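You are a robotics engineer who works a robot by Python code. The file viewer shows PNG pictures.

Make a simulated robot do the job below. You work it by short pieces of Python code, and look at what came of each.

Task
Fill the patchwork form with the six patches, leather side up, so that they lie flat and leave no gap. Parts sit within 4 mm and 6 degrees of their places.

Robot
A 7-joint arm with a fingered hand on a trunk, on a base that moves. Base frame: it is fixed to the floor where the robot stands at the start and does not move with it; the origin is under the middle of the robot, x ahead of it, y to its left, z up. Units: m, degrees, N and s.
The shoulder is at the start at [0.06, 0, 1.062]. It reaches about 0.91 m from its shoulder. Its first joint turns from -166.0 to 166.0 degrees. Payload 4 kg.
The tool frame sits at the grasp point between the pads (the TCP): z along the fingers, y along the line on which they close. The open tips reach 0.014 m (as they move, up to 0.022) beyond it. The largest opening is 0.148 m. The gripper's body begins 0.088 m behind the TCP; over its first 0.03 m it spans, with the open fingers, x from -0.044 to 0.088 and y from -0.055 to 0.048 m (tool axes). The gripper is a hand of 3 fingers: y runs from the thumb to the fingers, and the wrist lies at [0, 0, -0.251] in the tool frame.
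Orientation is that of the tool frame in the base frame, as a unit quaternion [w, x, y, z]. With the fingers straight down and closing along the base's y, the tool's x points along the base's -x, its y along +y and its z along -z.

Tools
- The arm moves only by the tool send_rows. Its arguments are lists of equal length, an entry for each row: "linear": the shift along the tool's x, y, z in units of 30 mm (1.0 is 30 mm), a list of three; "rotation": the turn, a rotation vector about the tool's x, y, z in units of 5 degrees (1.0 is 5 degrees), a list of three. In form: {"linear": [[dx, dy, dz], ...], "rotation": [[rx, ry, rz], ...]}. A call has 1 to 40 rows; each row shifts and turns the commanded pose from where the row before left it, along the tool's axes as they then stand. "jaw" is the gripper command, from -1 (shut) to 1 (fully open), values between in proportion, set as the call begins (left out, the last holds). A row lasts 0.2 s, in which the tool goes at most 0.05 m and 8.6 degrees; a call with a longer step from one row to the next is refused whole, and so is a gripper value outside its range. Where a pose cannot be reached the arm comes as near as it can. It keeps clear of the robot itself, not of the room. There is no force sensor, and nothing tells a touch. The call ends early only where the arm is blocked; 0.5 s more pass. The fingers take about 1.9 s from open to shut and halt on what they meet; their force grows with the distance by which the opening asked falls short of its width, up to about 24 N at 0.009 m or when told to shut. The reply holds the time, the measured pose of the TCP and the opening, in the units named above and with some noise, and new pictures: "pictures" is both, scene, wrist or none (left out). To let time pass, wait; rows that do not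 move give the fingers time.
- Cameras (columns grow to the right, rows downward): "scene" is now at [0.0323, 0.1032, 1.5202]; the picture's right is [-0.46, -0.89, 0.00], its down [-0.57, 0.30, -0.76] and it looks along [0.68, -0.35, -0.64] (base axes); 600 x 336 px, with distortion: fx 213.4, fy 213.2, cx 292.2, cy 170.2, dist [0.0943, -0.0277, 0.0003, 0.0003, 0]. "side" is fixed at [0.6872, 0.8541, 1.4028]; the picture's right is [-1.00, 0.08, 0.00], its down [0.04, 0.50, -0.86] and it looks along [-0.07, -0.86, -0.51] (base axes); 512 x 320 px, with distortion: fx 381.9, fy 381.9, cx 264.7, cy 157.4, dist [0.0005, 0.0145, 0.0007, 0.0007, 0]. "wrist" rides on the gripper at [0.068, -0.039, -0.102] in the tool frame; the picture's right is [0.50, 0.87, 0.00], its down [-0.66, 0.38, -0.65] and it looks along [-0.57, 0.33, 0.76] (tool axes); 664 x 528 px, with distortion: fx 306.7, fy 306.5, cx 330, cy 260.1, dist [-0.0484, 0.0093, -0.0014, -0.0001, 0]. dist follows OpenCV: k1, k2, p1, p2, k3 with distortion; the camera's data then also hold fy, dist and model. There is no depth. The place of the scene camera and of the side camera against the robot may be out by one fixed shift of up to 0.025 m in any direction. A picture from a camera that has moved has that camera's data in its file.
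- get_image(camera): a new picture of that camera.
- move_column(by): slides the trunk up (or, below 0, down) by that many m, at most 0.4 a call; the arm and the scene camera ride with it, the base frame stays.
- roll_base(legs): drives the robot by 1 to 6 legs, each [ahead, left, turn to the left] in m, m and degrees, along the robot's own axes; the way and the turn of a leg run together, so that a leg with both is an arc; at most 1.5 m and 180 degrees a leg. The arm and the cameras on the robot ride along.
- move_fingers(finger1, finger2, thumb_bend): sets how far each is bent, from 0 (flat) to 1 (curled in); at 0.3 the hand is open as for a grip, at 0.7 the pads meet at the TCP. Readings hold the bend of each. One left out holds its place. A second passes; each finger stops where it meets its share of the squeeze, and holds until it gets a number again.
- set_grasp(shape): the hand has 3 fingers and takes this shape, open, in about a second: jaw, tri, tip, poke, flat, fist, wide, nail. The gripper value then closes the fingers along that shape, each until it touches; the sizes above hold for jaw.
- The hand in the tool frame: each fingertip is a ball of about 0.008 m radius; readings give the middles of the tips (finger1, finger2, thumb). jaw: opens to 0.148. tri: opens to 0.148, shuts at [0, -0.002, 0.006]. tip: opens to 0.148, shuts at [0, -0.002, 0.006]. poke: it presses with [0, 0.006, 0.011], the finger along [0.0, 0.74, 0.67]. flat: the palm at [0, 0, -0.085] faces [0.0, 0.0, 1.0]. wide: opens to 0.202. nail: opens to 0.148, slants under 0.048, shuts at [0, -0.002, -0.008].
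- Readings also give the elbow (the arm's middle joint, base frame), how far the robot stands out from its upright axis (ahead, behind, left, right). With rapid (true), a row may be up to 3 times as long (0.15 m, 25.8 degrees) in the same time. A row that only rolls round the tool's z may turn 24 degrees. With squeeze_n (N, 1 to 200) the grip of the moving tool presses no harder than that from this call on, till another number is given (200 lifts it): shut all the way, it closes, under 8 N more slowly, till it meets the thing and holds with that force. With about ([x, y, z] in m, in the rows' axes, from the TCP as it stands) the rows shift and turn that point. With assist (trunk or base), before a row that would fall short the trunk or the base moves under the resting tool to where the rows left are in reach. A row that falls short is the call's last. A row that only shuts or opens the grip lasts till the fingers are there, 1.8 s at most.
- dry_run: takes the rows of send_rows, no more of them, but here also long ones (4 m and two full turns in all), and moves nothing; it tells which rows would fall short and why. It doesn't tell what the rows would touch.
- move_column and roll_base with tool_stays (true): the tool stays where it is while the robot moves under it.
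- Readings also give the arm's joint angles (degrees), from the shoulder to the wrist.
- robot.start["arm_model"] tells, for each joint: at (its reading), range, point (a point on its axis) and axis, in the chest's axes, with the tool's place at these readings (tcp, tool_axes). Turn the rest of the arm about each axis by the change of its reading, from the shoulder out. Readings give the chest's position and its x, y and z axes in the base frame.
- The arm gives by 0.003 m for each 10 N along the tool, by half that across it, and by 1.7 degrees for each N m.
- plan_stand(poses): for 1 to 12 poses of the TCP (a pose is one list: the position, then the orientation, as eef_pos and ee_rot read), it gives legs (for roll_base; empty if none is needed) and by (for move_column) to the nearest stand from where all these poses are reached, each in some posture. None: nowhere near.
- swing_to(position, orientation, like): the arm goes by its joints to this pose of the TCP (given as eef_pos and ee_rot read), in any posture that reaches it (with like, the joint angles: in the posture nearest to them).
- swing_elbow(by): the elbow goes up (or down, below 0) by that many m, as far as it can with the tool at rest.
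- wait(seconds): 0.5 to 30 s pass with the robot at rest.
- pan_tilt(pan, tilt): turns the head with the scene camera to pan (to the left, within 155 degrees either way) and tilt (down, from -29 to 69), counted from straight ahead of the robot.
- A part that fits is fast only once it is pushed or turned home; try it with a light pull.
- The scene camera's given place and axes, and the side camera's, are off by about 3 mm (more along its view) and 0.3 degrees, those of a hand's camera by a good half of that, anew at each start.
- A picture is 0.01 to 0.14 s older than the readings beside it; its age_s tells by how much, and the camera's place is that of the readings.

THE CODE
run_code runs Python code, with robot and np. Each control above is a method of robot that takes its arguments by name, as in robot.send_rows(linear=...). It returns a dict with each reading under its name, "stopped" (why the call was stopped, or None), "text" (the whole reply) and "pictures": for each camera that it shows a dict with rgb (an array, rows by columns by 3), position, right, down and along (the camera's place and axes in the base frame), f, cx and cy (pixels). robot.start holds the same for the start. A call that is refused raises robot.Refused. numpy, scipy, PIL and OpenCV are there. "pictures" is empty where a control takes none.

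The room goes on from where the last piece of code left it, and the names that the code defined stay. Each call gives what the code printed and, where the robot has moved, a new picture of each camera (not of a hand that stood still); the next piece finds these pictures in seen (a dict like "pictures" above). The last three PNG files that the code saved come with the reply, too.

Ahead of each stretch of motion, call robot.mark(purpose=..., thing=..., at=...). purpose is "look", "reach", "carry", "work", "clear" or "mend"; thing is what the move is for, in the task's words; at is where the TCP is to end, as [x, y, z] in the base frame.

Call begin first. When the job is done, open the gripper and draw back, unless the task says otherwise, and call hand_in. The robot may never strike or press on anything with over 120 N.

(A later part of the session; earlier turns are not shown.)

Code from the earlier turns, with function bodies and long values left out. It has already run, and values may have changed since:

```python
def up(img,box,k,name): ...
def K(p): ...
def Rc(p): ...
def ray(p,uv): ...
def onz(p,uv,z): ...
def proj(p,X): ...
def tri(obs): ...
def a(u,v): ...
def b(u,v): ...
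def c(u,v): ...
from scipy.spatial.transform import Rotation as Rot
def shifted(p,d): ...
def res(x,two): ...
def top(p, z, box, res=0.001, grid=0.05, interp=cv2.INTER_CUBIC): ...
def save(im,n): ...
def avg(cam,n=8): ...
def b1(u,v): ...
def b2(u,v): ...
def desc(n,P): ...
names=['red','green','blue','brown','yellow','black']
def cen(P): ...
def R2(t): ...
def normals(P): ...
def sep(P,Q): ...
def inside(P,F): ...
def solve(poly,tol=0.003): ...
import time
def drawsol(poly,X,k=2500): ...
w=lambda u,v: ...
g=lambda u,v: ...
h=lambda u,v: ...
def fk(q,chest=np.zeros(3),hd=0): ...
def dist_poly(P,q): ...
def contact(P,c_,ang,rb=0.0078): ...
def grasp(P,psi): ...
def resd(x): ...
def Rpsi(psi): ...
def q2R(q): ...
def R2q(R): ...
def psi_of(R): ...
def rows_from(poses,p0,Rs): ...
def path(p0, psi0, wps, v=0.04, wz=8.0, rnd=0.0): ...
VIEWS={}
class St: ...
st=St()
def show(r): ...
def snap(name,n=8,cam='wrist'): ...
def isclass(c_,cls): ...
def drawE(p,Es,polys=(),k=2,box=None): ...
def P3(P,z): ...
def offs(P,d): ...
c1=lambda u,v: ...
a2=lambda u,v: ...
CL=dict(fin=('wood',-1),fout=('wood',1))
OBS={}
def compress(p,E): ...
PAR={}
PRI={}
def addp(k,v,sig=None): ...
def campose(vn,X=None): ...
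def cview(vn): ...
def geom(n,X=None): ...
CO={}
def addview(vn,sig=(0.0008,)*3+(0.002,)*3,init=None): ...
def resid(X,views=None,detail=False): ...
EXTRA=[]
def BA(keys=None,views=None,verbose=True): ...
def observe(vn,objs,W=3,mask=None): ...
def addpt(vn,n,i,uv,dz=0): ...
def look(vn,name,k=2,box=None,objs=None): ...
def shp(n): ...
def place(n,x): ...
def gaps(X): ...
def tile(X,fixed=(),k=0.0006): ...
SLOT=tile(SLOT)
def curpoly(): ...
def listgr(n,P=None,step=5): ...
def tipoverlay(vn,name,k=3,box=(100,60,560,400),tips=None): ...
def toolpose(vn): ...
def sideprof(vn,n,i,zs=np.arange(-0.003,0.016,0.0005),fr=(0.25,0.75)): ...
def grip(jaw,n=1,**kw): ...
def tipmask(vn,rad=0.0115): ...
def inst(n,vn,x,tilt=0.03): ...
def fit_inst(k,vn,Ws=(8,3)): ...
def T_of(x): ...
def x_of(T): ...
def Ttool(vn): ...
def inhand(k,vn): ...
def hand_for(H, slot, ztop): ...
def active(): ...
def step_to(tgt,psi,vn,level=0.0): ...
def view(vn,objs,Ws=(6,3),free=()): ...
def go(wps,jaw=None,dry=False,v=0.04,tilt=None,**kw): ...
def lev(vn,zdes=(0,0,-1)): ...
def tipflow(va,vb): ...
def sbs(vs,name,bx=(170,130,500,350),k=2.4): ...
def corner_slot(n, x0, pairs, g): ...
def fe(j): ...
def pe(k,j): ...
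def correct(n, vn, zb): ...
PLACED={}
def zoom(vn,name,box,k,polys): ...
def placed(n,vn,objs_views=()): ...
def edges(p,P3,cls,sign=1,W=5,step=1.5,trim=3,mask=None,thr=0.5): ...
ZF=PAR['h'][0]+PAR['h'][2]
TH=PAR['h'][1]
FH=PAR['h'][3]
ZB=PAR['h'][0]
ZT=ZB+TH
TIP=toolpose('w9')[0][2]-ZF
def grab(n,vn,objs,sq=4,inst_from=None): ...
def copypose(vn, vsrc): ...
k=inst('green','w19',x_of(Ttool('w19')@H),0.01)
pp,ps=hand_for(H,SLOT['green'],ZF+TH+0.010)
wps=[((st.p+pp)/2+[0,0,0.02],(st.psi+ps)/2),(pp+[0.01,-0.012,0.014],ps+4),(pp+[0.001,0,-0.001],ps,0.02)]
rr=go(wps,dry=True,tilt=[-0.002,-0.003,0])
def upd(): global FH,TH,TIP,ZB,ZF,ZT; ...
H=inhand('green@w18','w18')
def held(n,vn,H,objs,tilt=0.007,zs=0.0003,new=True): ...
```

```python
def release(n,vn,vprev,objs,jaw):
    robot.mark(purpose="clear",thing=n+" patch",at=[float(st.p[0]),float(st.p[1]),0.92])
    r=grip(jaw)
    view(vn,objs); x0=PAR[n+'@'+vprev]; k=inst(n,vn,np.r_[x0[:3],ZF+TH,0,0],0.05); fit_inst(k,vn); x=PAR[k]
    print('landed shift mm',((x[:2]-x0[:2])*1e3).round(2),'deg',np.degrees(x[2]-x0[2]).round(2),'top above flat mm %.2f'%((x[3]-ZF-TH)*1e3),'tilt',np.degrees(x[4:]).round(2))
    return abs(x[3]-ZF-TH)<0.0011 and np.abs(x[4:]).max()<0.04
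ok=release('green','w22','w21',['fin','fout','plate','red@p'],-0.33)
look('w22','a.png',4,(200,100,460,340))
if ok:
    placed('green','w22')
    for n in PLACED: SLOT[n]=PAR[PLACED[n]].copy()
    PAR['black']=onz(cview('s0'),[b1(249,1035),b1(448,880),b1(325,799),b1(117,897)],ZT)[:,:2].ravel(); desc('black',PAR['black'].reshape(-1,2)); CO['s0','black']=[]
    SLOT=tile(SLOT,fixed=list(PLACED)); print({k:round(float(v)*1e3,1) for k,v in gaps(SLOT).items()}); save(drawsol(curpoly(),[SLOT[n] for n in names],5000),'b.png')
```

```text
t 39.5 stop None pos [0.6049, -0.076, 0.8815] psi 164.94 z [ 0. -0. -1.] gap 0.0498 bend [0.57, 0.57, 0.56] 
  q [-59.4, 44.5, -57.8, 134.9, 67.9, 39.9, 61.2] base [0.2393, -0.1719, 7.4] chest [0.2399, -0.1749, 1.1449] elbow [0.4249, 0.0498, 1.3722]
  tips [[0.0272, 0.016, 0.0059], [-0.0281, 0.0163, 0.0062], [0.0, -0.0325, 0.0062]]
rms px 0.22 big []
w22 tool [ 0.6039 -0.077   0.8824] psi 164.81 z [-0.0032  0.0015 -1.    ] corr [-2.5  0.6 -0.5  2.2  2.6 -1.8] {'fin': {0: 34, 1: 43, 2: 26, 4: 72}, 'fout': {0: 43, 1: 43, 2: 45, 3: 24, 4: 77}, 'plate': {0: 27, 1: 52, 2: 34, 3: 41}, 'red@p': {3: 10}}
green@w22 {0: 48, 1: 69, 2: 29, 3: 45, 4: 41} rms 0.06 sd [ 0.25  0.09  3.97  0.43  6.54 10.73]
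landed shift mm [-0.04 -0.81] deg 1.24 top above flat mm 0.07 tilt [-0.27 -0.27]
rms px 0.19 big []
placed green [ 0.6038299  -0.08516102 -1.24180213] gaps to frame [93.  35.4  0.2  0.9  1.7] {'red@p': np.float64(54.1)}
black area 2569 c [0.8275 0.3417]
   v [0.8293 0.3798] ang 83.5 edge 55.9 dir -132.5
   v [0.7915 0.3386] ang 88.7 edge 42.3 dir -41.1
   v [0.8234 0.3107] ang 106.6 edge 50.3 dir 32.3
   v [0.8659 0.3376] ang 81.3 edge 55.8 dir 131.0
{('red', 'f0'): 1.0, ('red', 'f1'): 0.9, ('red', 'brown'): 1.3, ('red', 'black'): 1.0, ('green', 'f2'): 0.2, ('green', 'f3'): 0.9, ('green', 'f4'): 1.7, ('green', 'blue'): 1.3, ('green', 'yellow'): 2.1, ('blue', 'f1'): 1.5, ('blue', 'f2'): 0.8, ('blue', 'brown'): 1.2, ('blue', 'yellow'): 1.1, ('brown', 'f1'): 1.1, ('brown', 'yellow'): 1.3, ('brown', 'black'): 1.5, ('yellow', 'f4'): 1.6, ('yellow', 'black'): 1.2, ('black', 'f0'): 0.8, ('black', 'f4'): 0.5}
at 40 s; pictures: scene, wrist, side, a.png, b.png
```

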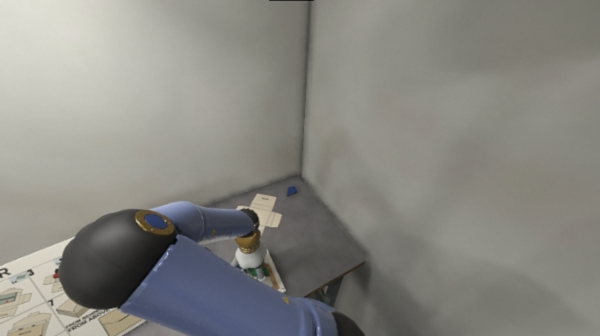

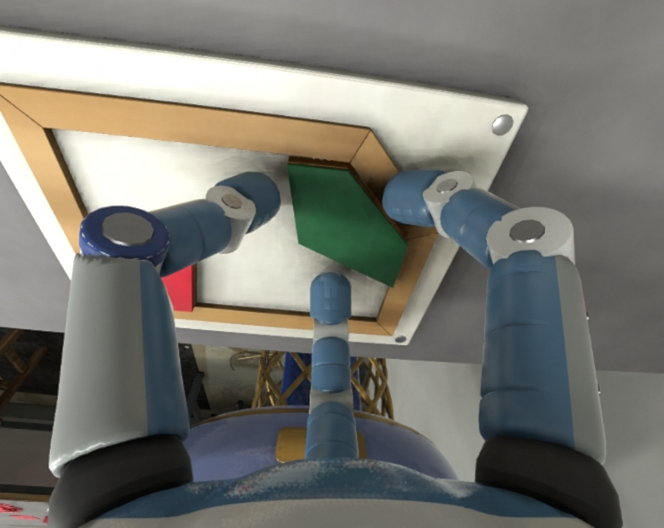

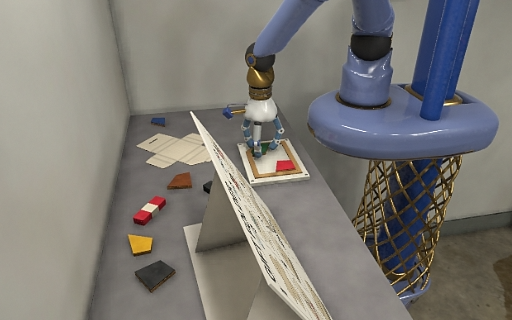

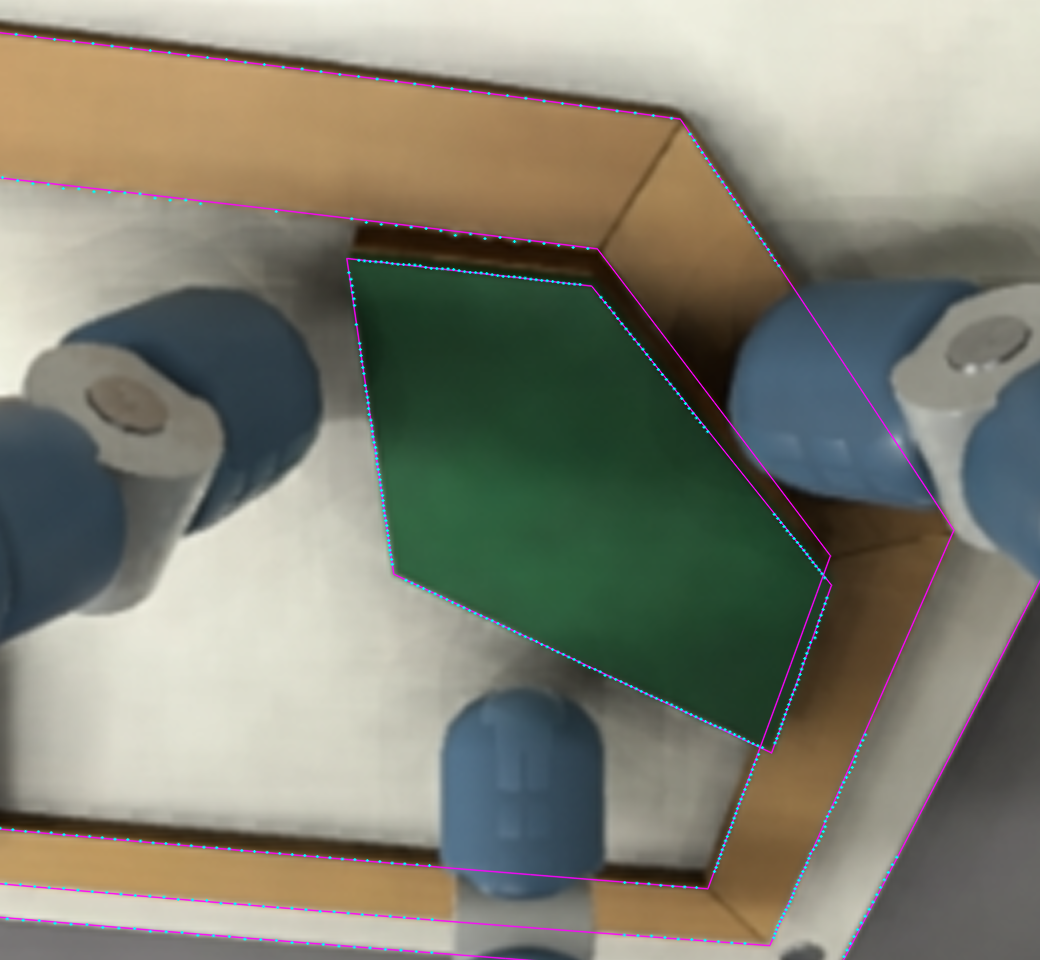

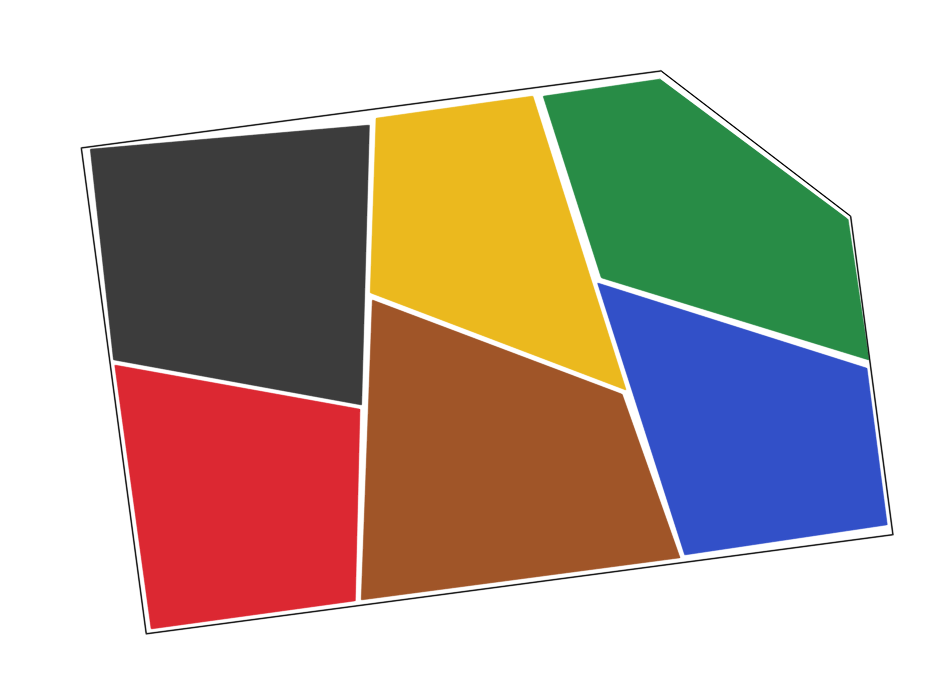

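```python
listgr('blue',step=3)
psi=-102
c_,cs,_=grasp(PAR['blue'].reshape(-1,2),psi); print(c_,cs)
P1=np.r_[c_,0.888]
wps=[(st.p+[0,0,0.018],st.psi,0.015),(st.p+[0.035,-0.03,0.04],st.psi+10,0.03),(P1+[-0.03,0.025,0.025],psi-6),(P1+[0.001,0,0],psi,0.02)]
rr=go(wps,dry=True,tilt=[0,-0.006,0])
if 'every row is in reach' in rr['text']:
    robot.mark(purpose="reach",thing="blue patch",at=[float(c_[0]),float(c_[1]),0.866])
    r=go(wps,tilt=[0,-0.006,0],jaw=-0.2)
    view('w23',['blue'],(8,3)); look('w23','a.png',3,(200,60,460,340))
```

```text
0 [-2.5  0.8] r 30.7 mis [38, 33, -2] corner [17, 5, 15] edge [0, 3, 1]
   3 [-1.9  0.2] r 30.1 mis [35, 30, -5] corner [19, 6, 17] edge [0, 3, 1]
   6 [-1.3 -0.5] r 29.6 mis [32, 27, -8] corner [22, 7, 19] edge [0, 3, 1]
   9 [-0.8 -1.1] r 29.2 mis [29, 24, -11] corner [24, 7, 20] edge [0, 3, 1]
   12 [-0.3 -1.7] r 29.0 mis [26, 21, -14] corner [26, 8, 18] edge [0, 3, 1]
   15 [ 0.3 -2.3] r 28.7 mis [23, 18, -17] corner [28, 9, 16] edge [0, 3, 1]
   18 [ 0.8 -2.9] r 28.6 mis [20, 15, -20] corner [27, 10, 14] edge [0, 3, 1]
   21 [ 1.3 -3.5] r 28.6 mis [17, 12, -23] corner [25, 10, 12] edge [0, 3, 1]
   24 [ 1.8 -4.1] r 28.6 mis [14, 9, -26] corner [23, 11, 10] edge [0, 3, 1]
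   27 [ 2.3 -4.7] r 28.7 mis [11, 6, -29] corner [20, 12, 8] edge [0, 3, 1]
   30 [ 2.8 -5.3] r 28.9 mis [8, 3, -32] corner [18, 13, 6] edge [0, 3, 1]
   33 [ 3.4 -6. ] r 29.2 mis [5, 0, -35] corner [16, 13, 4] edge [0, 3, 1]
   36 [ 3.9 -6.6] r 29.6 mis [2, -3, -38] corner [14, 14, 2] edge [0, 3, 1]
   60 [ 3.5 -4.8] r 31.7 mis [-22, -27, 27] corner [3, 28, 3] edge [0, 3, 2]
   63 [ 2.7 -3.6] r 31.8 mis [-25, -30, 24] corner [3, 25, 6] edge [0, 3, 2]
   66 [ 1.9 -2.4] r 32.0 mis [-28, -33, 21] corner [2, 23, 9] edge [0, 3, 2]
   69 [ 1.2 -1.1] r 32.2 mis [-31, -36, 18] corner [2, 20, 11] edge [0, 3, 2]
   111 [-4.4  3.1] r 33.1 mis [7, 47, 42] corner [8, 9, 2] edge [1, 0, 3]
   114 [-3.7  2.3] r 32.1 mis [4, 44, 39] corner [10, 12, 3] edge [1, 0, 3]
   117 [-3.1  1.5] r 31.3 mis [1, 41, 36] corner [12, 14, 4] edge [1, 0, 3]
[ 0.92493715 -0.32644742] [(0.028621732856942982, np.float64(14.53812217124147), np.float64(0.009701678087956874), 3), (0.02862173285719877, np.float64(-19.663358661009866), np.float64(0.014122515774480881), 1), (0.0286217328571493, np.float64(19.79307639543335), np.float64(0.026769317487240277), 0)]
18 every row is in reach
fingertips at the last pose, as now bent (base frame): [[0.947, -0.302, 0.883], [0.935, -0.357, 0.883], [0.894, -0.32, 0.883]]
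t 43.6 stop None pos [0.9242, -0.3277, 0.8871] psi -102.25 z [ 0.0059  0.0022 -1.    ] gap 0.0596 bend [0.54, 0.54, 0.54] 
  q [9.3, 75.2, -39.4, 40.5, 40.2, 72.8, -15.3] base [0.2393, -0.1719, 7.4] chest [0.2397, -0.1742, 1.1471] elbow [0.6307, -0.2038, 1.206]
  rows 18 tips [[0.0332, 0.0188, 0.0061], [-0.032, 0.0188, 0.0072], [0.0001, -0.038, 0.0056]]
rms px 0.52 big [(('w23', 'blue', 3), np.float64(1.3))]
w23 tool [ 0.9233 -0.328   0.8877] psi -102.26 z [ 0.0062  0.0014 -1.    ] corr [-1.3 -1.  -0.   0.5 -0.2  0.4] {'blue': {0: 76, 1: 50, 2: 37, 3: 65}}
at 44 s; pictures: scene, wrist, side, a.png
```

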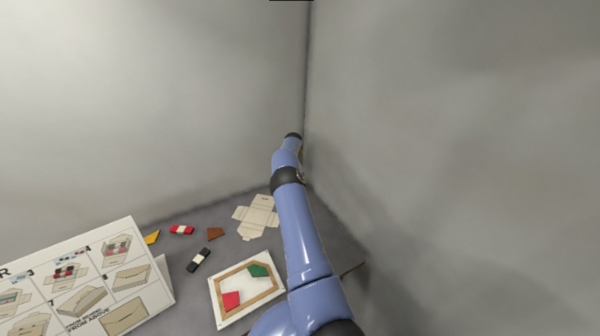

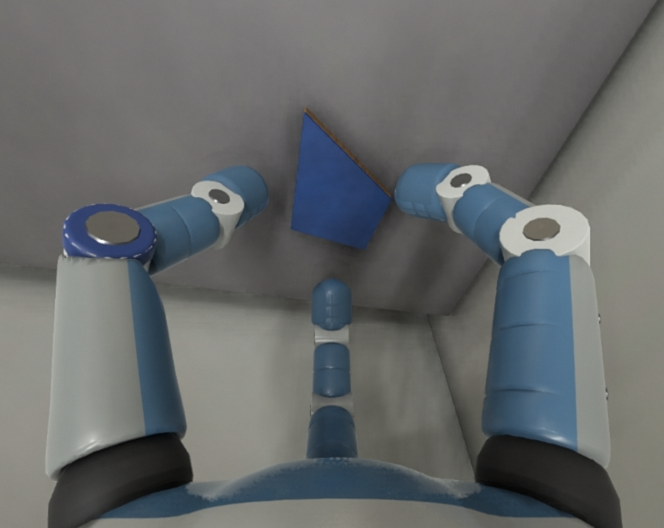

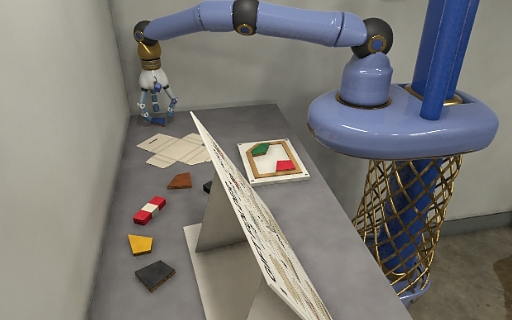

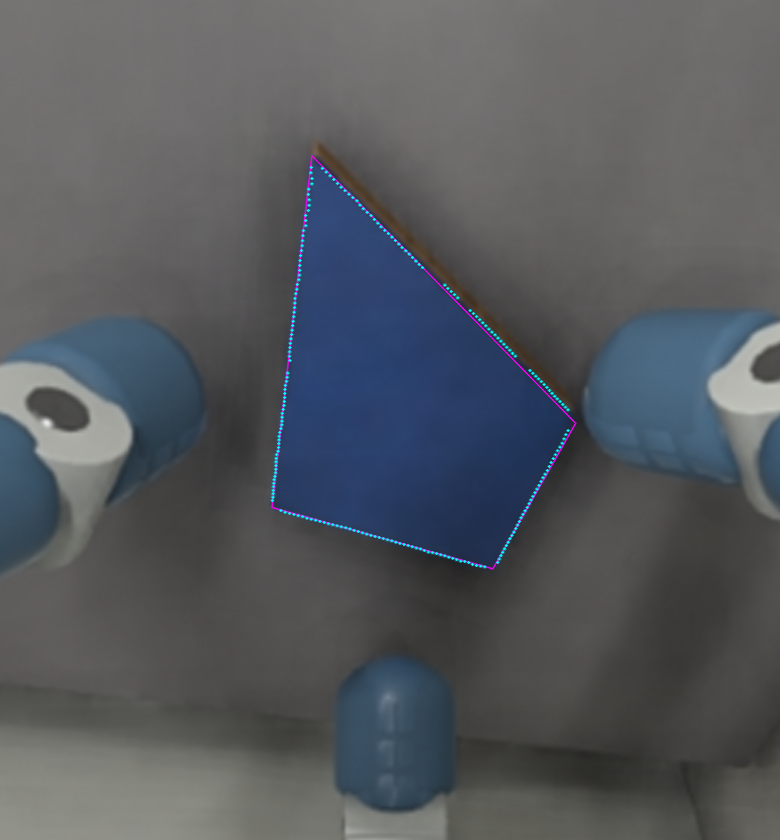

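```python
ADJ=[('red',0,'black',2),('red',3,'brown',3),('black',3,'yellow',1),('black',3,'brown',3),('brown',1,'blue',0),('brown',2,'yellow',2),('yellow',3,'green',0),('yellow',3,'blue',0),('green',1,'blue',3)]
FADJ=[('red',1,0),('red',2,1),('black',0,4),('black',1,0),('brown',0,1),('yellow',0,4),('green',2,2),('green',3,3),('green',4,4),('blue',1,1),('blue',2,2)]
for n in names: addp('nom_'+n,SLOT[n])
addp('gap',[0.0013,0.001],0.001)
def puzzle(X,sig=0.00015):
    Q={}
    for n in names:
        P=X[n].reshape(-1,2); x=X['nom_'+n]; Q[n]=(P-cen(P))@R2(x[2]).T+x[:2]
    N={n:normals(Q[n]) for n in names}; F=X['fin'].reshape(-1,2); nF=normals(F); out=[]
    for a_,i,b_,j in ADJ:
        for v in (Q[a_][i],Q[a_][(i+1)%len(Q[a_])]): out.append((v-Q[b_][j])@N[b_][j]-X['gap'][0])
    for a_,i,j in FADJ:
        for v in (Q[a_][i],Q[a_][(i+1)%len(Q[a_])]): out.append((F[j]-v)@nF[j]-X['gap'][1])
    return np.array(out)/sig
def compress(p,E,P3_=None):
    out=[]
    for i,pts in E.items():
        d=ray(p,pts)@Rc(p).T
        u_,s_,vt=np.linalg.svd(d,full_matrices=False); n=vt[2]
        t=d@vt[1]; m=d.mean(0); ex=0
        if P3_ is not None:
            nn=normals(P3_[:,:2])[i]; v=p['position']-(P3_[i]+P3_[(i+1)%len(P3_)])/2; L=np.linalg.norm(v)
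            ex=max(0,v[:2]@nn)/L*0.002/L*p['f']*0.35  # leather's side may be taken for the top
        for sg in(-1,1):
            q=m+vt[1]*sg*t.std(); q-=n*(q@n); q/=np.linalg.norm(q); out.append((i,q,1/np.sqrt(0.04+0.64/len(pts)+ex**2)))
    return out
def observe(vn,objs,W=3,mask=None):
    q=cview(vn)
    for n in objs:
        cls,sg=CL.get(n,(n.split('@')[0],1)); g_=geom(n); OBS[vn,n]=edges(q,g_,cls,sg,W=W,mask=mask); CO[vn,n]=compress(q,OBS[vn,n],g_ if n not in CL else None)
for (v,n) in list(CO):
    if CO[v,n] and n not in CL: CO[v,n]=compress(cview(v),OBS[v,n],geom(n))
CO['w1','plate']=[x for x in CO['w1','plate'] if x[0]!=2]
for i,uv in enumerate([b1(249,1035),b1(448,880),b1(325,799),b1(117,897)]): addpt('s0','black',i,uv)
PRI['black']=(PAR['black'].copy(),np.full(8,0.03))
def fullBA():
    EXTRA[:]=[puzzle]; ks=active(); ks+=[k for k in names+['nom_'+n for n in names]+['gap'] if k not in ks]
    SD=BA(ks); EXTRA.clear(); upd(); print({k:(PAR[k]*1e3).round(2).tolist() for k in ('mount','h','fw','gap')},'puzzle res mm',np.abs(puzzle(PAR,1e-3)).max().round(2))
t0=time.time(); fullBA(); print(time.time()-t0)
for n in ('blue','black','yellow','brown'): desc(n,PAR[n].reshape(-1,2))
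psi=-102
c_,cs,_=grasp(PAR['blue'].reshape(-1,2),psi)
tgt=np.r_[c_,ZB+TIP-0.0002]; print(tgt,toolpose('w23')[0])
r=go([step_to(tgt,psi,'w23')],v=0.014,tilt=lev('w23'))
view('w24',['blue'],(4,3)); print('err',((toolpose('w24')[0]-tgt)*1e3).round(2),tipflow('w23','w24'))
```

```text
rms px 0.21 big [(('s0', 'fout', 4), np.float64(-1.2)), (('w1', 'plate', 0), np.float64(-1.2)), (('w7', 'plate', 1), np.float64(-1.6)), (('w7', 'plate', 1), np.float64(-1.5))]
{'mount': [-0.78, -0.35, 1.56, -3.47, 0.67, -0.74], 'h': [850.66, 9.31, 11.54, 4.44], 'fw': [13.34], 'gap': [1.79, 1.09]} puzzle res mm 0.04
34.06780743598938
blue area 1963 c [ 0.9264 -0.3249]
   v [ 0.9001 -0.2902] ang 55.5 edge 56.8 dir -82.4
   v [ 0.9076 -0.3465] ang 99.3 edge 41.0 dir -1.7
   v [ 0.9485 -0.3477] ang 89.9 edge 32.5 dir 88.4
   v [ 0.9495 -0.3152] ang 115.3 edge 55.4 dir 153.1
black area 2559 c [0.8277 0.3412]
   v [0.8292 0.3802] ang 81.0 edge 56.5 dir -130.7
   v [0.7923 0.3373] ang 89.9 edge 40.8 dir -40.6
   v [0.8233 0.3108] ang 108.1 edge 50.0 dir 31.3
   v [0.866  0.3367] ang 81.0 edge 57.0 dir 130.2
yellow area 1850 c [0.8691 0.2632]
   v [0.8783 0.2896] ang 99.2 edge 31.9 dir -167.2
   v [0.8472 0.2826] ang 99.1 edge 35.0 dir -86.3
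   v [0.8495 0.2477] ang 109.6 edge 53.8 dir -15.9
   v [0.9013 0.2329] ang 52.1 edge 61.2 dir 112.0
brown area 2592 c [0.8135 0.0363]
   v [0.7847 0.0639] ang 80.9 edge 62.8 dir -79.4
   v [0.7963 0.0022] ang 80.7 edge 33.7 dir 19.9
   v [0.828  0.0136] ang 127.9 edge 54.6 dir 71.9
   v [0.8449 0.0655] ang 70.4 edge 60.2 dir -178.5
[ 0.9254816  -0.32662824  0.86551717] [ 0.92358334 -0.328025    0.88766899]
t 44.9 stop None pos [0.927, -0.3252, 0.8664] psi -101.77 z [-0.001   0.0044 -1.    ] gap 0.0596 bend [0.54, 0.54, 0.54] 
  q [10.2, 78.2, -38.7, 37.3, 40.1, 72.8, -14.6] base [0.2393, -0.1719, 7.4] chest [0.2397, -0.1744, 1.1471] elbow [0.6346, -0.2089, 1.1893]
  rows 4 tips [[0.0332, 0.0188, 0.0061], [-0.032, 0.0188, 0.0072], [0.0001, -0.038, 0.0056]]
rms px 0.09 big []
w24 tool [ 0.9258 -0.3256  0.8672] psi -101.77 z [-0.0013  0.0038 -1.    ] corr [-1.3  1.7  0.5  0.2  0.4 -0. ] {'blue': {0: 75, 1: 49, 2: 39, 3: 80}}
err [0.28 1.02 1.67] [[0.09000000357627869, -0.05999999865889549], [0.019999999552965164, 0.07000000029802322], [-0.09000000357627869, -0.05999999865889549]]
at 45 s; pictures: scene, wrist, side
```

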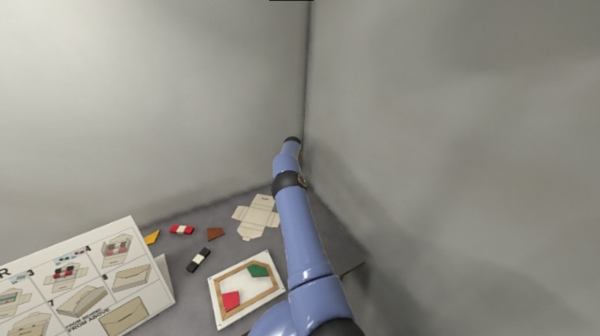

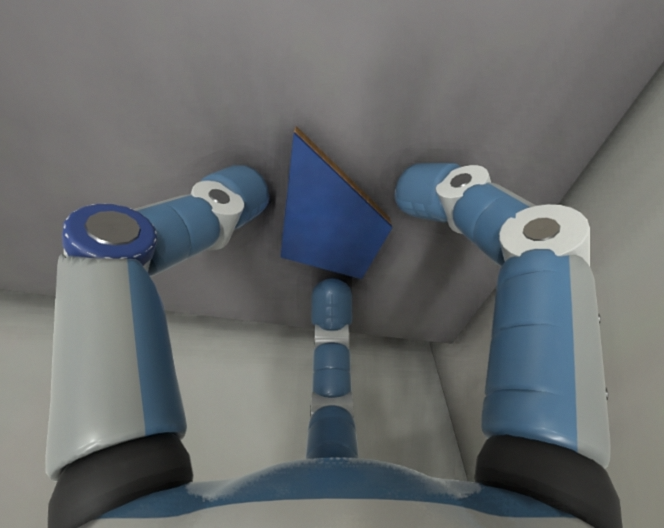

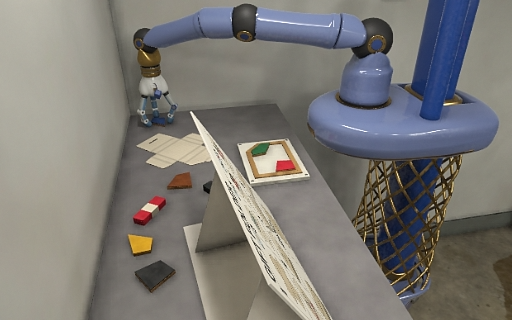

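```python
r=go([(st.p+[-0.0002,-0.0007,-0.0016],st.psi)],v=0.01)
view('w25',['blue'],(4,3)); e=(toolpose('w25')[0]-tgt)*1e3; print('err',e.round(2),tipflow('w24','w25'))
def grab(n,vn,vprev,sq=4):
    r=grip(-1,squeeze_n=sq); snap(vn); addview(vn,(0.0015,)*3+(0.002,)*3); copypose(vn,vprev)
    k=inst(n,vn,np.r_[cen(PAR[n].reshape(-1,2)),0,ZT,0,0],0.004); PRI[k][1][3]=0.0003; fit_inst(k,vn); print('moved',((PAR[k]-PRI[k][0])*1e3).round(1)); H=inhand(k,vn); CO[vn,k]=[]
    return H
def check(n,vn,H):
    snap(vn); addview(vn); k=inst(n,vn,x_of(Ttool(vn)@H),0.007); PRI[k][1][3]=0.0005; fit_inst(k,vn); H2=inhand(k,vn); CO[vn,k]=[]; return H2
if e[2]<0.7:
    H=grab('blue','w26','w25')
    SLOT['blue']=PAR['nom_blue'].copy()
    robot.mark(purpose="carry",thing="blue patch",at=[float(SLOT['blue'][0]),float(SLOT['blue'][1]),0.886])
    r=go([(st.p+[-0.001,0,0.010],st.psi,0.008),(st.p+[-0.015,0.008,0.028],st.psi-3,0.02)])
    check('blue','w27',H); sbs(['w26','w27'],'a.png',(240,110,440,300),4)
```

```text
t 46.0 stop None pos [0.9275, -0.326, 0.8653] psi -101.77 z [-0.001   0.0044 -1.    ] gap 0.0596 bend [0.54, 0.54, 0.54] 
  q [10.3, 78.4, -38.6, 37.1, 40.1, 72.7, -14.6] base [0.2393, -0.1719, 7.4] chest [0.2397, -0.1744, 1.1471] elbow [0.6316, -0.209, 1.1866]
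  rows 3 tips [[0.0332, 0.0188, 0.0061], [-0.032, 0.0188, 0.0072], [0.0001, -0.038, 0.0056]]
rms px 0.10 big []
w25 tool [ 0.9258 -0.3264  0.8659] psi -101.77 z [-0.0011  0.0051 -1.    ] corr [-0.2  1.   0.7 -0.1  0.2 -0.3] {'blue': {0: 72, 1: 47, 2: 40, 3: 80}}
err [0.31 0.24 0.34] [[-0.009999999776482582, 0.019999999552965164], [-0.019999999552965164, -0.029999999329447746], [-0.009999999776482582, -0.009999999776482582]]
t 47.3 stop None pos [0.9277, -0.3259, 0.865] psi -101.77 z [-0.001   0.0044 -1.    ] gap 0.0422 bend [0.59, 0.59, 0.58] 
  q [10.3, 78.4, -38.6, 37.0, 40.1, 72.7, -14.6] base [0.2393, -0.1719, 7.4] chest [0.2397, -0.1744, 1.1471] elbow [0.6316, -0.209, 1.1866]
  tips [[0.0252, 0.0136, 0.0059], [-0.025, 0.0141, 0.006], [-0.0004, -0.0281, 0.0059]]
blue@w26 {0: 48, 1: 29, 2: 40, 3: 56} rms 0.13 sd [0.07 0.18 2.75 0.2  3.59 3.61]
moved [ 0.1  0.6 -2.1  0.3  0.3 -2.6]
  in hand: xy mm [-2.85 -1.83] yaw 101.65 top below TCP mm 5.63 tilt deg [ 0.26 -0.22]
t 48.9 stop None pos [0.911, -0.3172, 0.8938] psi -104.79 z [-4.4e-03 -9.0e-04 -1.0e+00] gap 0.0414 bend [0.59, 0.59, 0.59] 
  q [5.7, 71.7, -41.1, 48.3, 41.1, 71.3, -14.9] base [0.2393, -0.1719, 7.4] chest [0.2393, -0.1758, 1.1435] elbow [0.6275, -0.1835, 1.2217]
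  rows 5 tips [[0.0238, 0.0137, 0.0059], [-0.025, 0.0141, 0.006], [-0.0004, -0.0281, 0.0059]]
blue@w27 {0: 51, 1: 29, 2: 38, 3: 33} rms 0.27 sd [0.07 0.22 2.96 0.27 5.7  5.53]
  in hand: xy mm [-3.48 -2.33] yaw 101.53 top below TCP mm 5.14 tilt deg [ 0.36 -0.7 ]
at 49 s; pictures: scene, wrist, side, a.png
```

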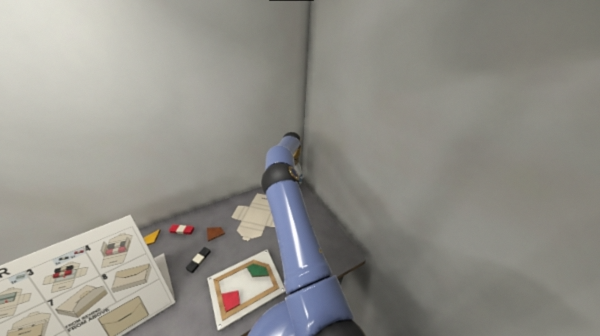

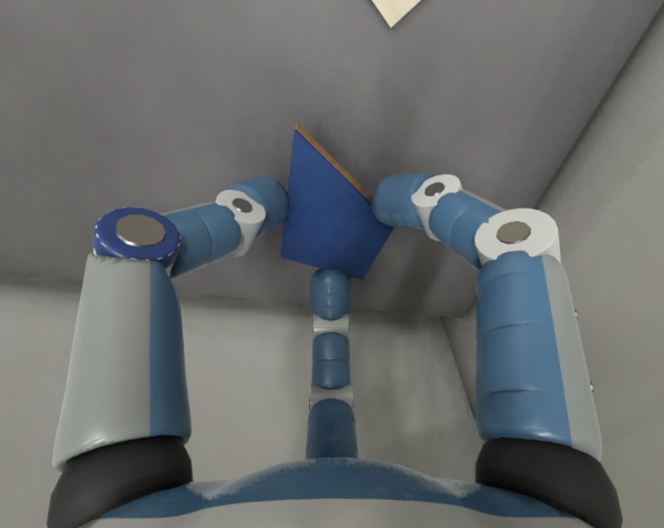

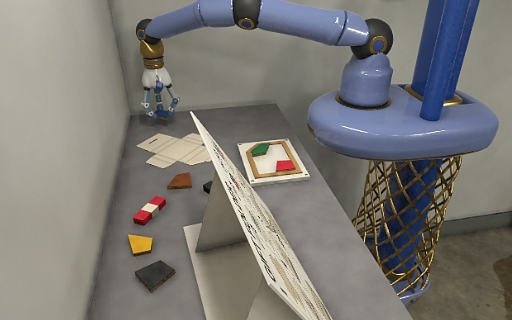

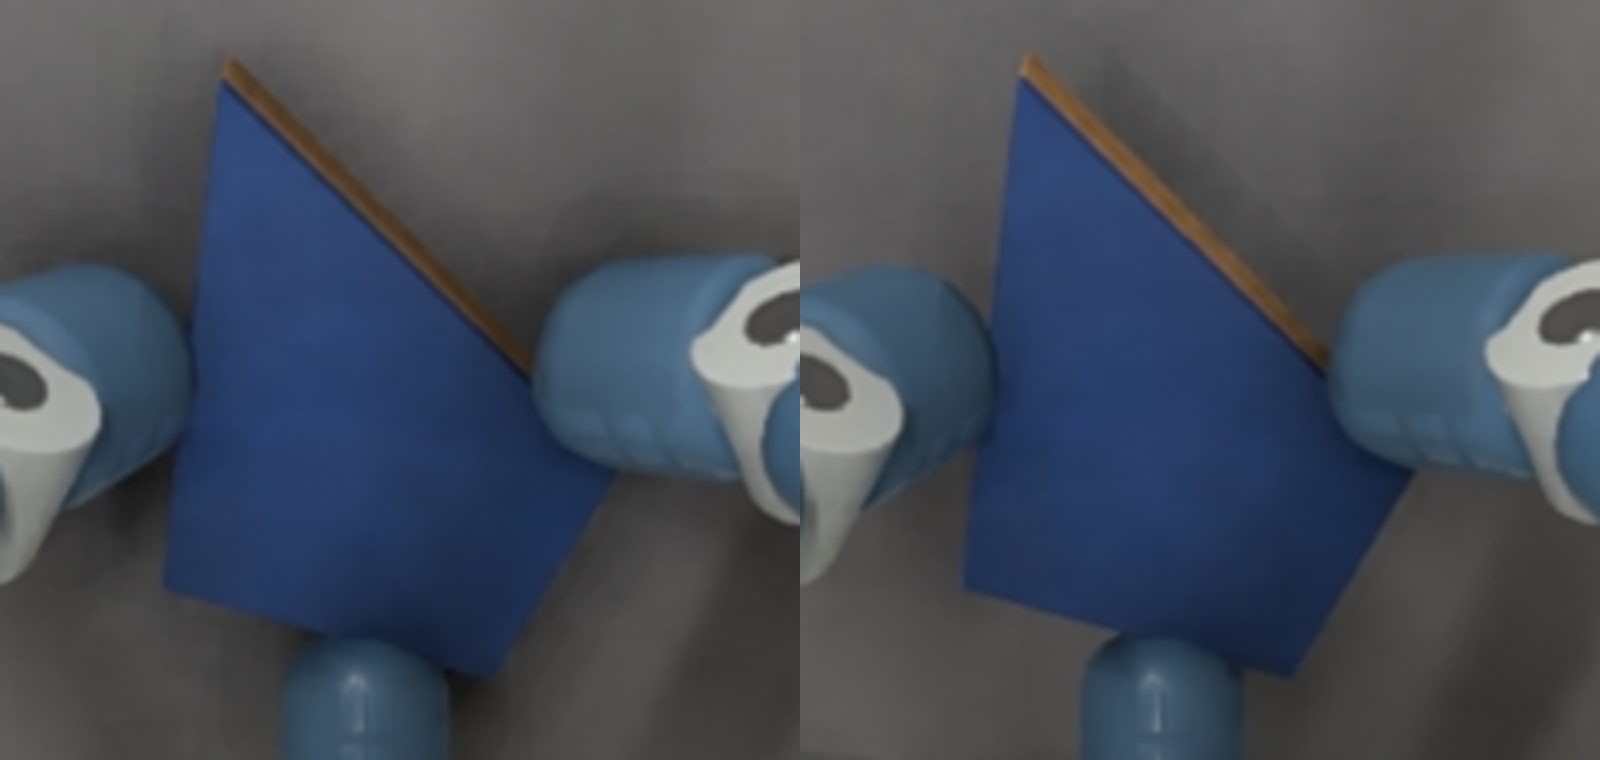

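```python
PRI['blue@w26'][1][3]=0.0001; fit_inst('blue@w26','w26',(3,)); H=inhand('blue@w26','w26'); CO['w26','blue@w26']=[]
SLOT['blue']=corner_slot('blue',SLOT['blue'],[(1,fe(1)),(2,fe(2)),(3,pe('green@p',1))],[0.0012,0.0014,0.0017])
hand_for.near=-183
pp,ps=hand_for(H,SLOT['blue'],ZF+TH+0.016); print(pp,ps)
wps=[((st.p+pp)/2+[0,0,0.02],(st.psi+ps)/2),(pp+[0.018,-0.01,0.014],ps+4),(pp+[0.0015,0.001,-0.0015],ps,0.02)]
rr=go(wps,dry=True,tilt=[-0.002,-0.004,0])
if 'every row is in reach' in rr['text']:
    r=go(wps,tilt=[-0.002,-0.004,0],v=0.037)
    OB=['fin','fout','plate','red@p','green@p']
    H28=held('blue','w28',H,OB,zs=0.00015,tilt=0.005); look('w28','a.png',2)
```

```text
blue@w26 {0: 48, 1: 29, 2: 40, 3: 56} rms 0.14 sd [0.07 0.13 2.77 0.09 3.53 3.56]
  in hand: xy mm [-2.7  -1.76] yaw 101.69 top below TCP mm 5.85 tilt deg [ 0.31 -0.26]
  slot blue [ 0.5611 -0.0938] -80.4 gap err [-0.09  0.17 -0.14  0.1   0.24 -0.15]
[ 0.55832146 -0.09547803  0.89335573] -182.05750373200047
14 every row is in reach
fingertips at the last pose, as now bent (base frame): [[0.583, -0.108, 0.889], [0.534, -0.107, 0.888], [0.561, -0.066, 0.889]]
t 52.2 stop None pos [0.5584, -0.0938, 0.8938] psi 178.05 z [ 0.004  -0.0021 -1.    ] gap 0.0406 bend [0.59, 0.59, 0.59] 
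  q [-60.9, 35.6, -57.8, 144.7, 66.4, 32.4, 45.4] base [0.2393, -0.1719, 7.4] chest [0.2397, -0.1749, 1.1476] elbow [0.4076, 0.0178, 1.4071]
  rows 15 tips [[0.0233, 0.0138, 0.0059], [-0.025, 0.0141, 0.006], [0.0, -0.027, 0.0058]]
rms px 0.28 big []
w28 tool [ 0.5581 -0.0957  0.8941] psi 177.98 z [ 0.0015 -0.0018 -1.    ] corr [-0.2 -0.2 -0.4 -0.2  2.1 -1.2] {'fin': {3: 80}, 'fout': {0: 21, 1: 26, 2: 9, 3: 60}, 'plate': {0: 32, 3: 32}, 'red@p': {0: 79, 1: 79, 2: 68, 3: 52}, 'green@p': {0: 61, 1: 46, 2: 18, 3: 80, 4: 21}}
blue@w28 {0: 34, 1: 28, 2: 36, 3: 53} rms 0.15 sd [0.14 0.08 2.71 0.13 4.25 4.18]
  in hand: xy mm [-3.19 -1.42] yaw 101.24 top below TCP mm 5.89 tilt deg [ 0.34 -0.08]
ERR mm [ 0.24 -0.54] deg -0.41 bottom above floor mm 16.7 tips above floor 16.8 tilt [-0.44  0.01]
  gaps to frame [99.9  1.4  0.9 22.1 40.5] {'red': 54.0, 'green': 0.9}
at 52 s; pictures: scene, wrist, side, a.png
```

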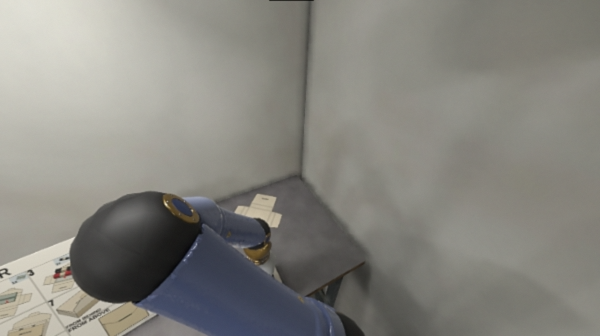

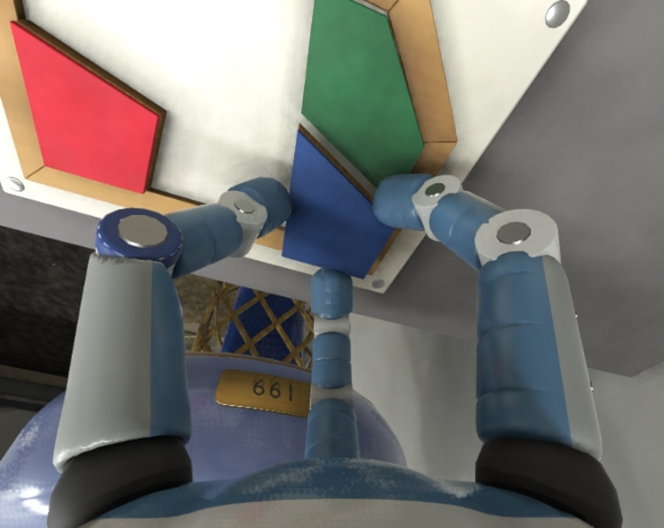

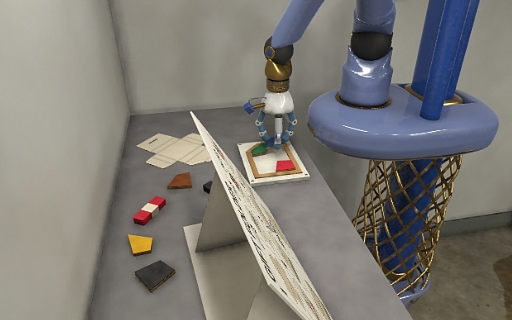

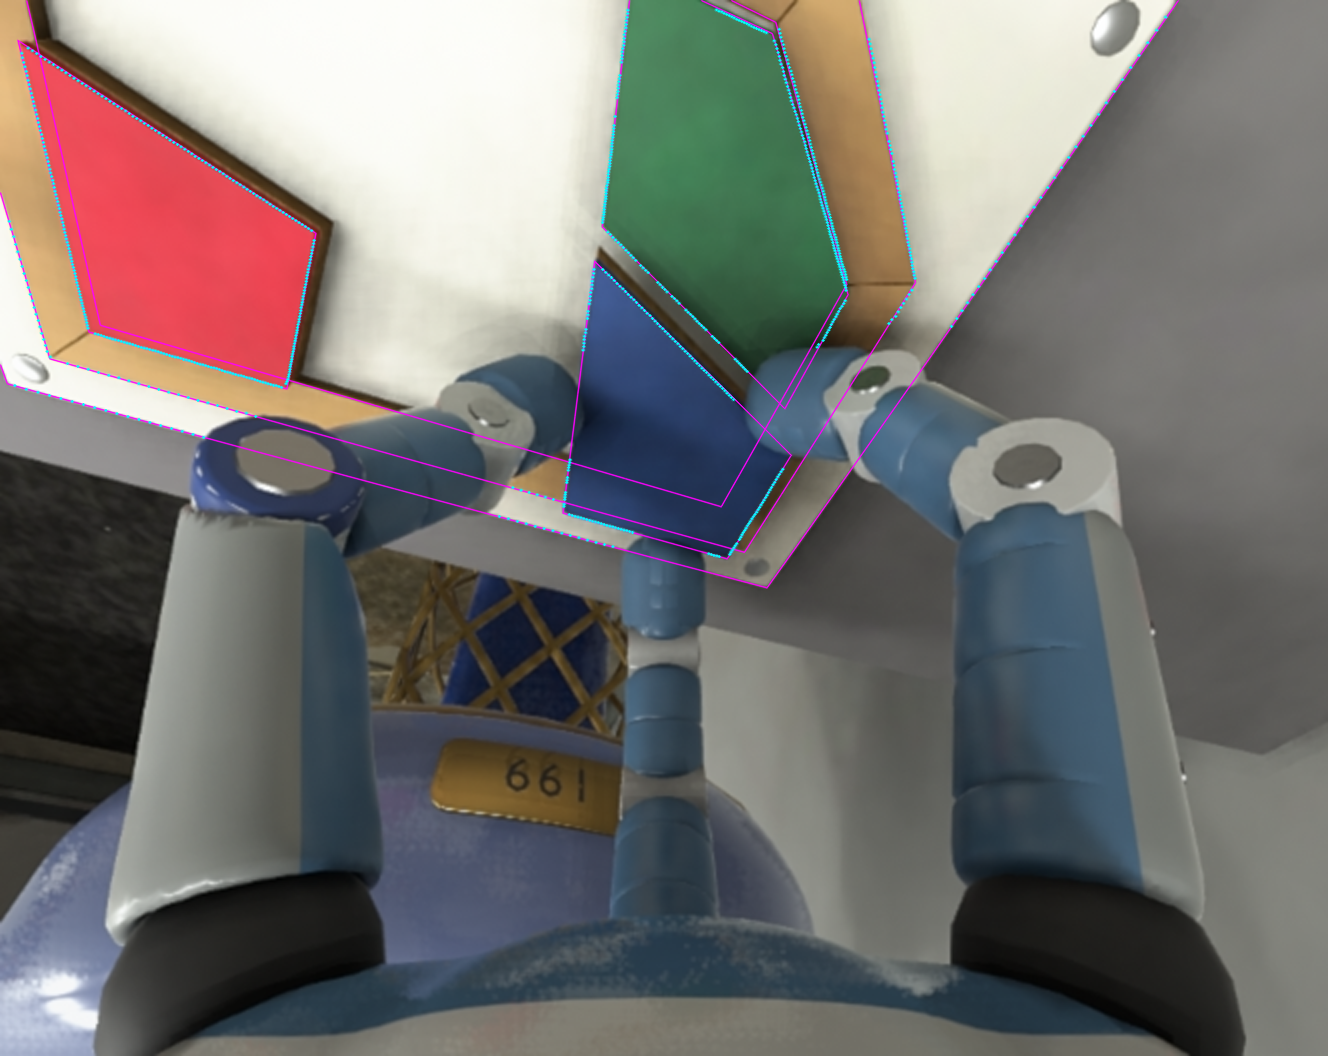

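```python
BA(['v_w28','green@p','red@p']); 
SLOT['blue']=corner_slot('blue',SLOT['blue'],[(1,fe(1)),(2,fe(2)),(3,pe('green@p',1))],[0.0012,0.0014,0.0017])
held('blue','w28',H28,[],zs=0.00015,tilt=0.005,new=False)
r=go([correct('blue','w28',0.0100)],v=0.01,squeeze_n=2)
H29=held('blue','w29',H28,OB,zs=0.00015,tilt=0.005)
```

```text
rms px 0.21 big [(('s0', 'fout', 4), np.float64(-1.2)), (('w1', 'plate', 0), np.float64(-1.2)), (('w7', 'plate', 1), np.float64(-1.6)), (('w7', 'plate', 1), np.float64(-1.5))]
  slot blue [ 0.561  -0.0938] -80.3 gap err [-0.18  0.14 -0.13  0.15  0.16 -0.21]
blue@w28 {0: 33, 1: 28, 2: 36, 3: 52} rms 0.12 sd [0.14 0.08 2.69 0.13 4.24 4.16]
  in hand: xy mm [-3.14 -1.4 ] yaw 101.23 top below TCP mm 5.91 tilt deg [0.37 0.04]
ERR mm [ 0.13 -0.56] deg -0.52 bottom above floor mm 16.6 tips above floor 16.8 tilt [-0.49 -0.17]
  gaps to frame [99.8  1.2  0.9 22.3 40.7] {'red': 54.0, 'green': 0.9}
t 53.3 stop None pos [0.5591, -0.0941, 0.8895] psi 178.17 z [ 0.002 -0.002 -1.   ] gap 0.0407 bend [0.59, 0.59, 0.59] 
  q [-59.4, 36.4, -55.9, 144.7, 68.5, 31.8, 43.6] base [0.2393, -0.1719, 7.4] chest [0.2397, -0.1747, 1.1476] elbow [0.4139, 0.018, 1.4054]
  rows 3 tips [[0.0254, 0.0136, 0.0066], [-0.0247, 0.0154, 0.0059], [0.0001, -0.0279, 0.0054]]
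rms px 0.19 big []
w29 tool [ 0.558  -0.095   0.8879] psi 178.01 z [ 1.0e-04 -1.5e-03 -1.0e+00] corr [ 0.6 -0.7  0.9 -0.3  0.9  0.3] {'fin': {3: 70}, 'fout': {0: 12, 1: 26, 3: 58}, 'plate': {0: 32, 3: 33}, 'red@p': {0: 77, 1: 68, 2: 71, 3: 53}, 'green@p': {0: 67, 1: 44, 2: 10, 3: 78, 4: 25}}
blue@w29 {0: 36, 1: 28, 2: 40, 3: 54} rms 0.09 sd [0.14 0.08 2.74 0.13 4.28 4.13]
  in hand: xy mm [-3.41 -1.48] yaw 101.50 top below TCP mm 5.93 tilt deg [0.25 0.  ]
ERR mm [0.43 0.09] deg -0.2 bottom above floor mm 10.4 tips above floor 10.6 tilt [-0.34 -0.  ]
  gaps to frame [99.1  1.5  1.4 22.4 40.5] {'red': 53.3, 'green': 1.0}
at 53 s; pictures: scene, wrist, side
```

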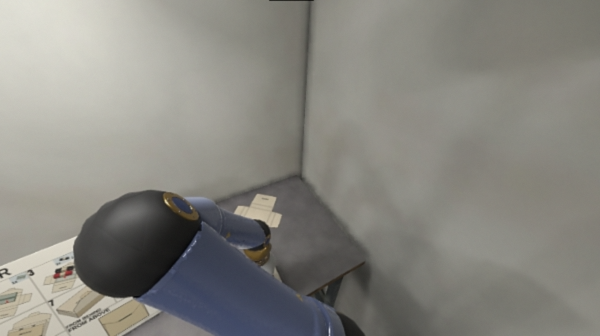

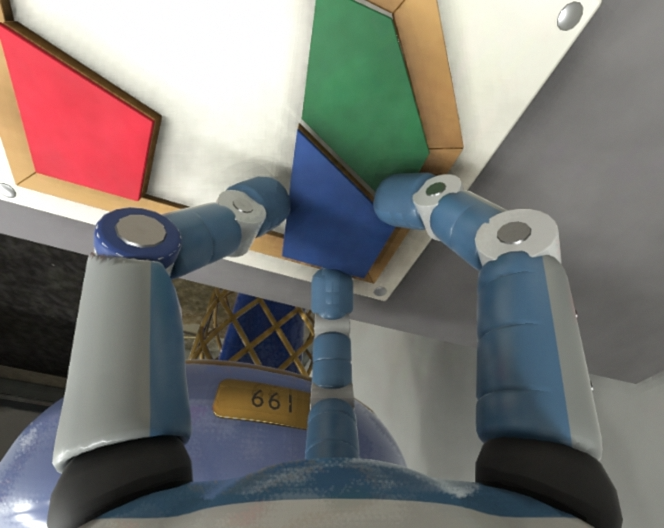

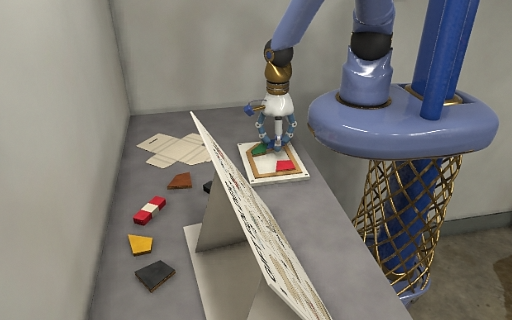

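```python
ok=release('blue','w30','w29',OB,-0.31)
look('w30','a.png',4,(200,80,460,320))
if ok: placed('blue','w30')
```

```text
t 54.4 stop None pos [0.5593, -0.0937, 0.8894] psi 178.17 z [ 0.002 -0.002 -1.   ] gap 0.0499 bend [0.56, 0.56, 0.56] 
  q [-59.5, 36.4, -55.9, 144.6, 68.5, 31.8, 43.7] base [0.2393, -0.1719, 7.4] chest [0.2396, -0.1747, 1.1476] elbow [0.4127, 0.021, 1.4056]
  tips [[0.0288, 0.0177, 0.0063], [-0.0286, 0.0172, 0.0062], [0.0, -0.0332, 0.0055]]
rms px 0.20 big []
w30 tool [ 0.5581 -0.0947  0.8878] psi 178.01 z [ 0.0011 -0.0012 -1.    ] corr [ 0.4 -0.7  1.  -0.1  0.2 -0. ] {'fin': {1: 10, 3: 72}, 'fout': {0: 13, 1: 35, 3: 58}, 'plate': {0: 31, 3: 35}, 'red@p': {0: 78, 1: 71, 2: 54, 3: 42}, 'green@p': {0: 71, 1: 66, 3: 80, 4: 27}}
blue@w30 {0: 54, 1: 47, 2: 38, 3: 63} rms 0.07 sd [ 0.22  0.12  4.13  0.41 13.3   9.02]
landed shift mm [ 0.24 -1.45] deg 0.99 top above flat mm 2.61 tilt [-5.55 -2.32]
at 54 s; pictures: scene, wrist, side, a.png
```

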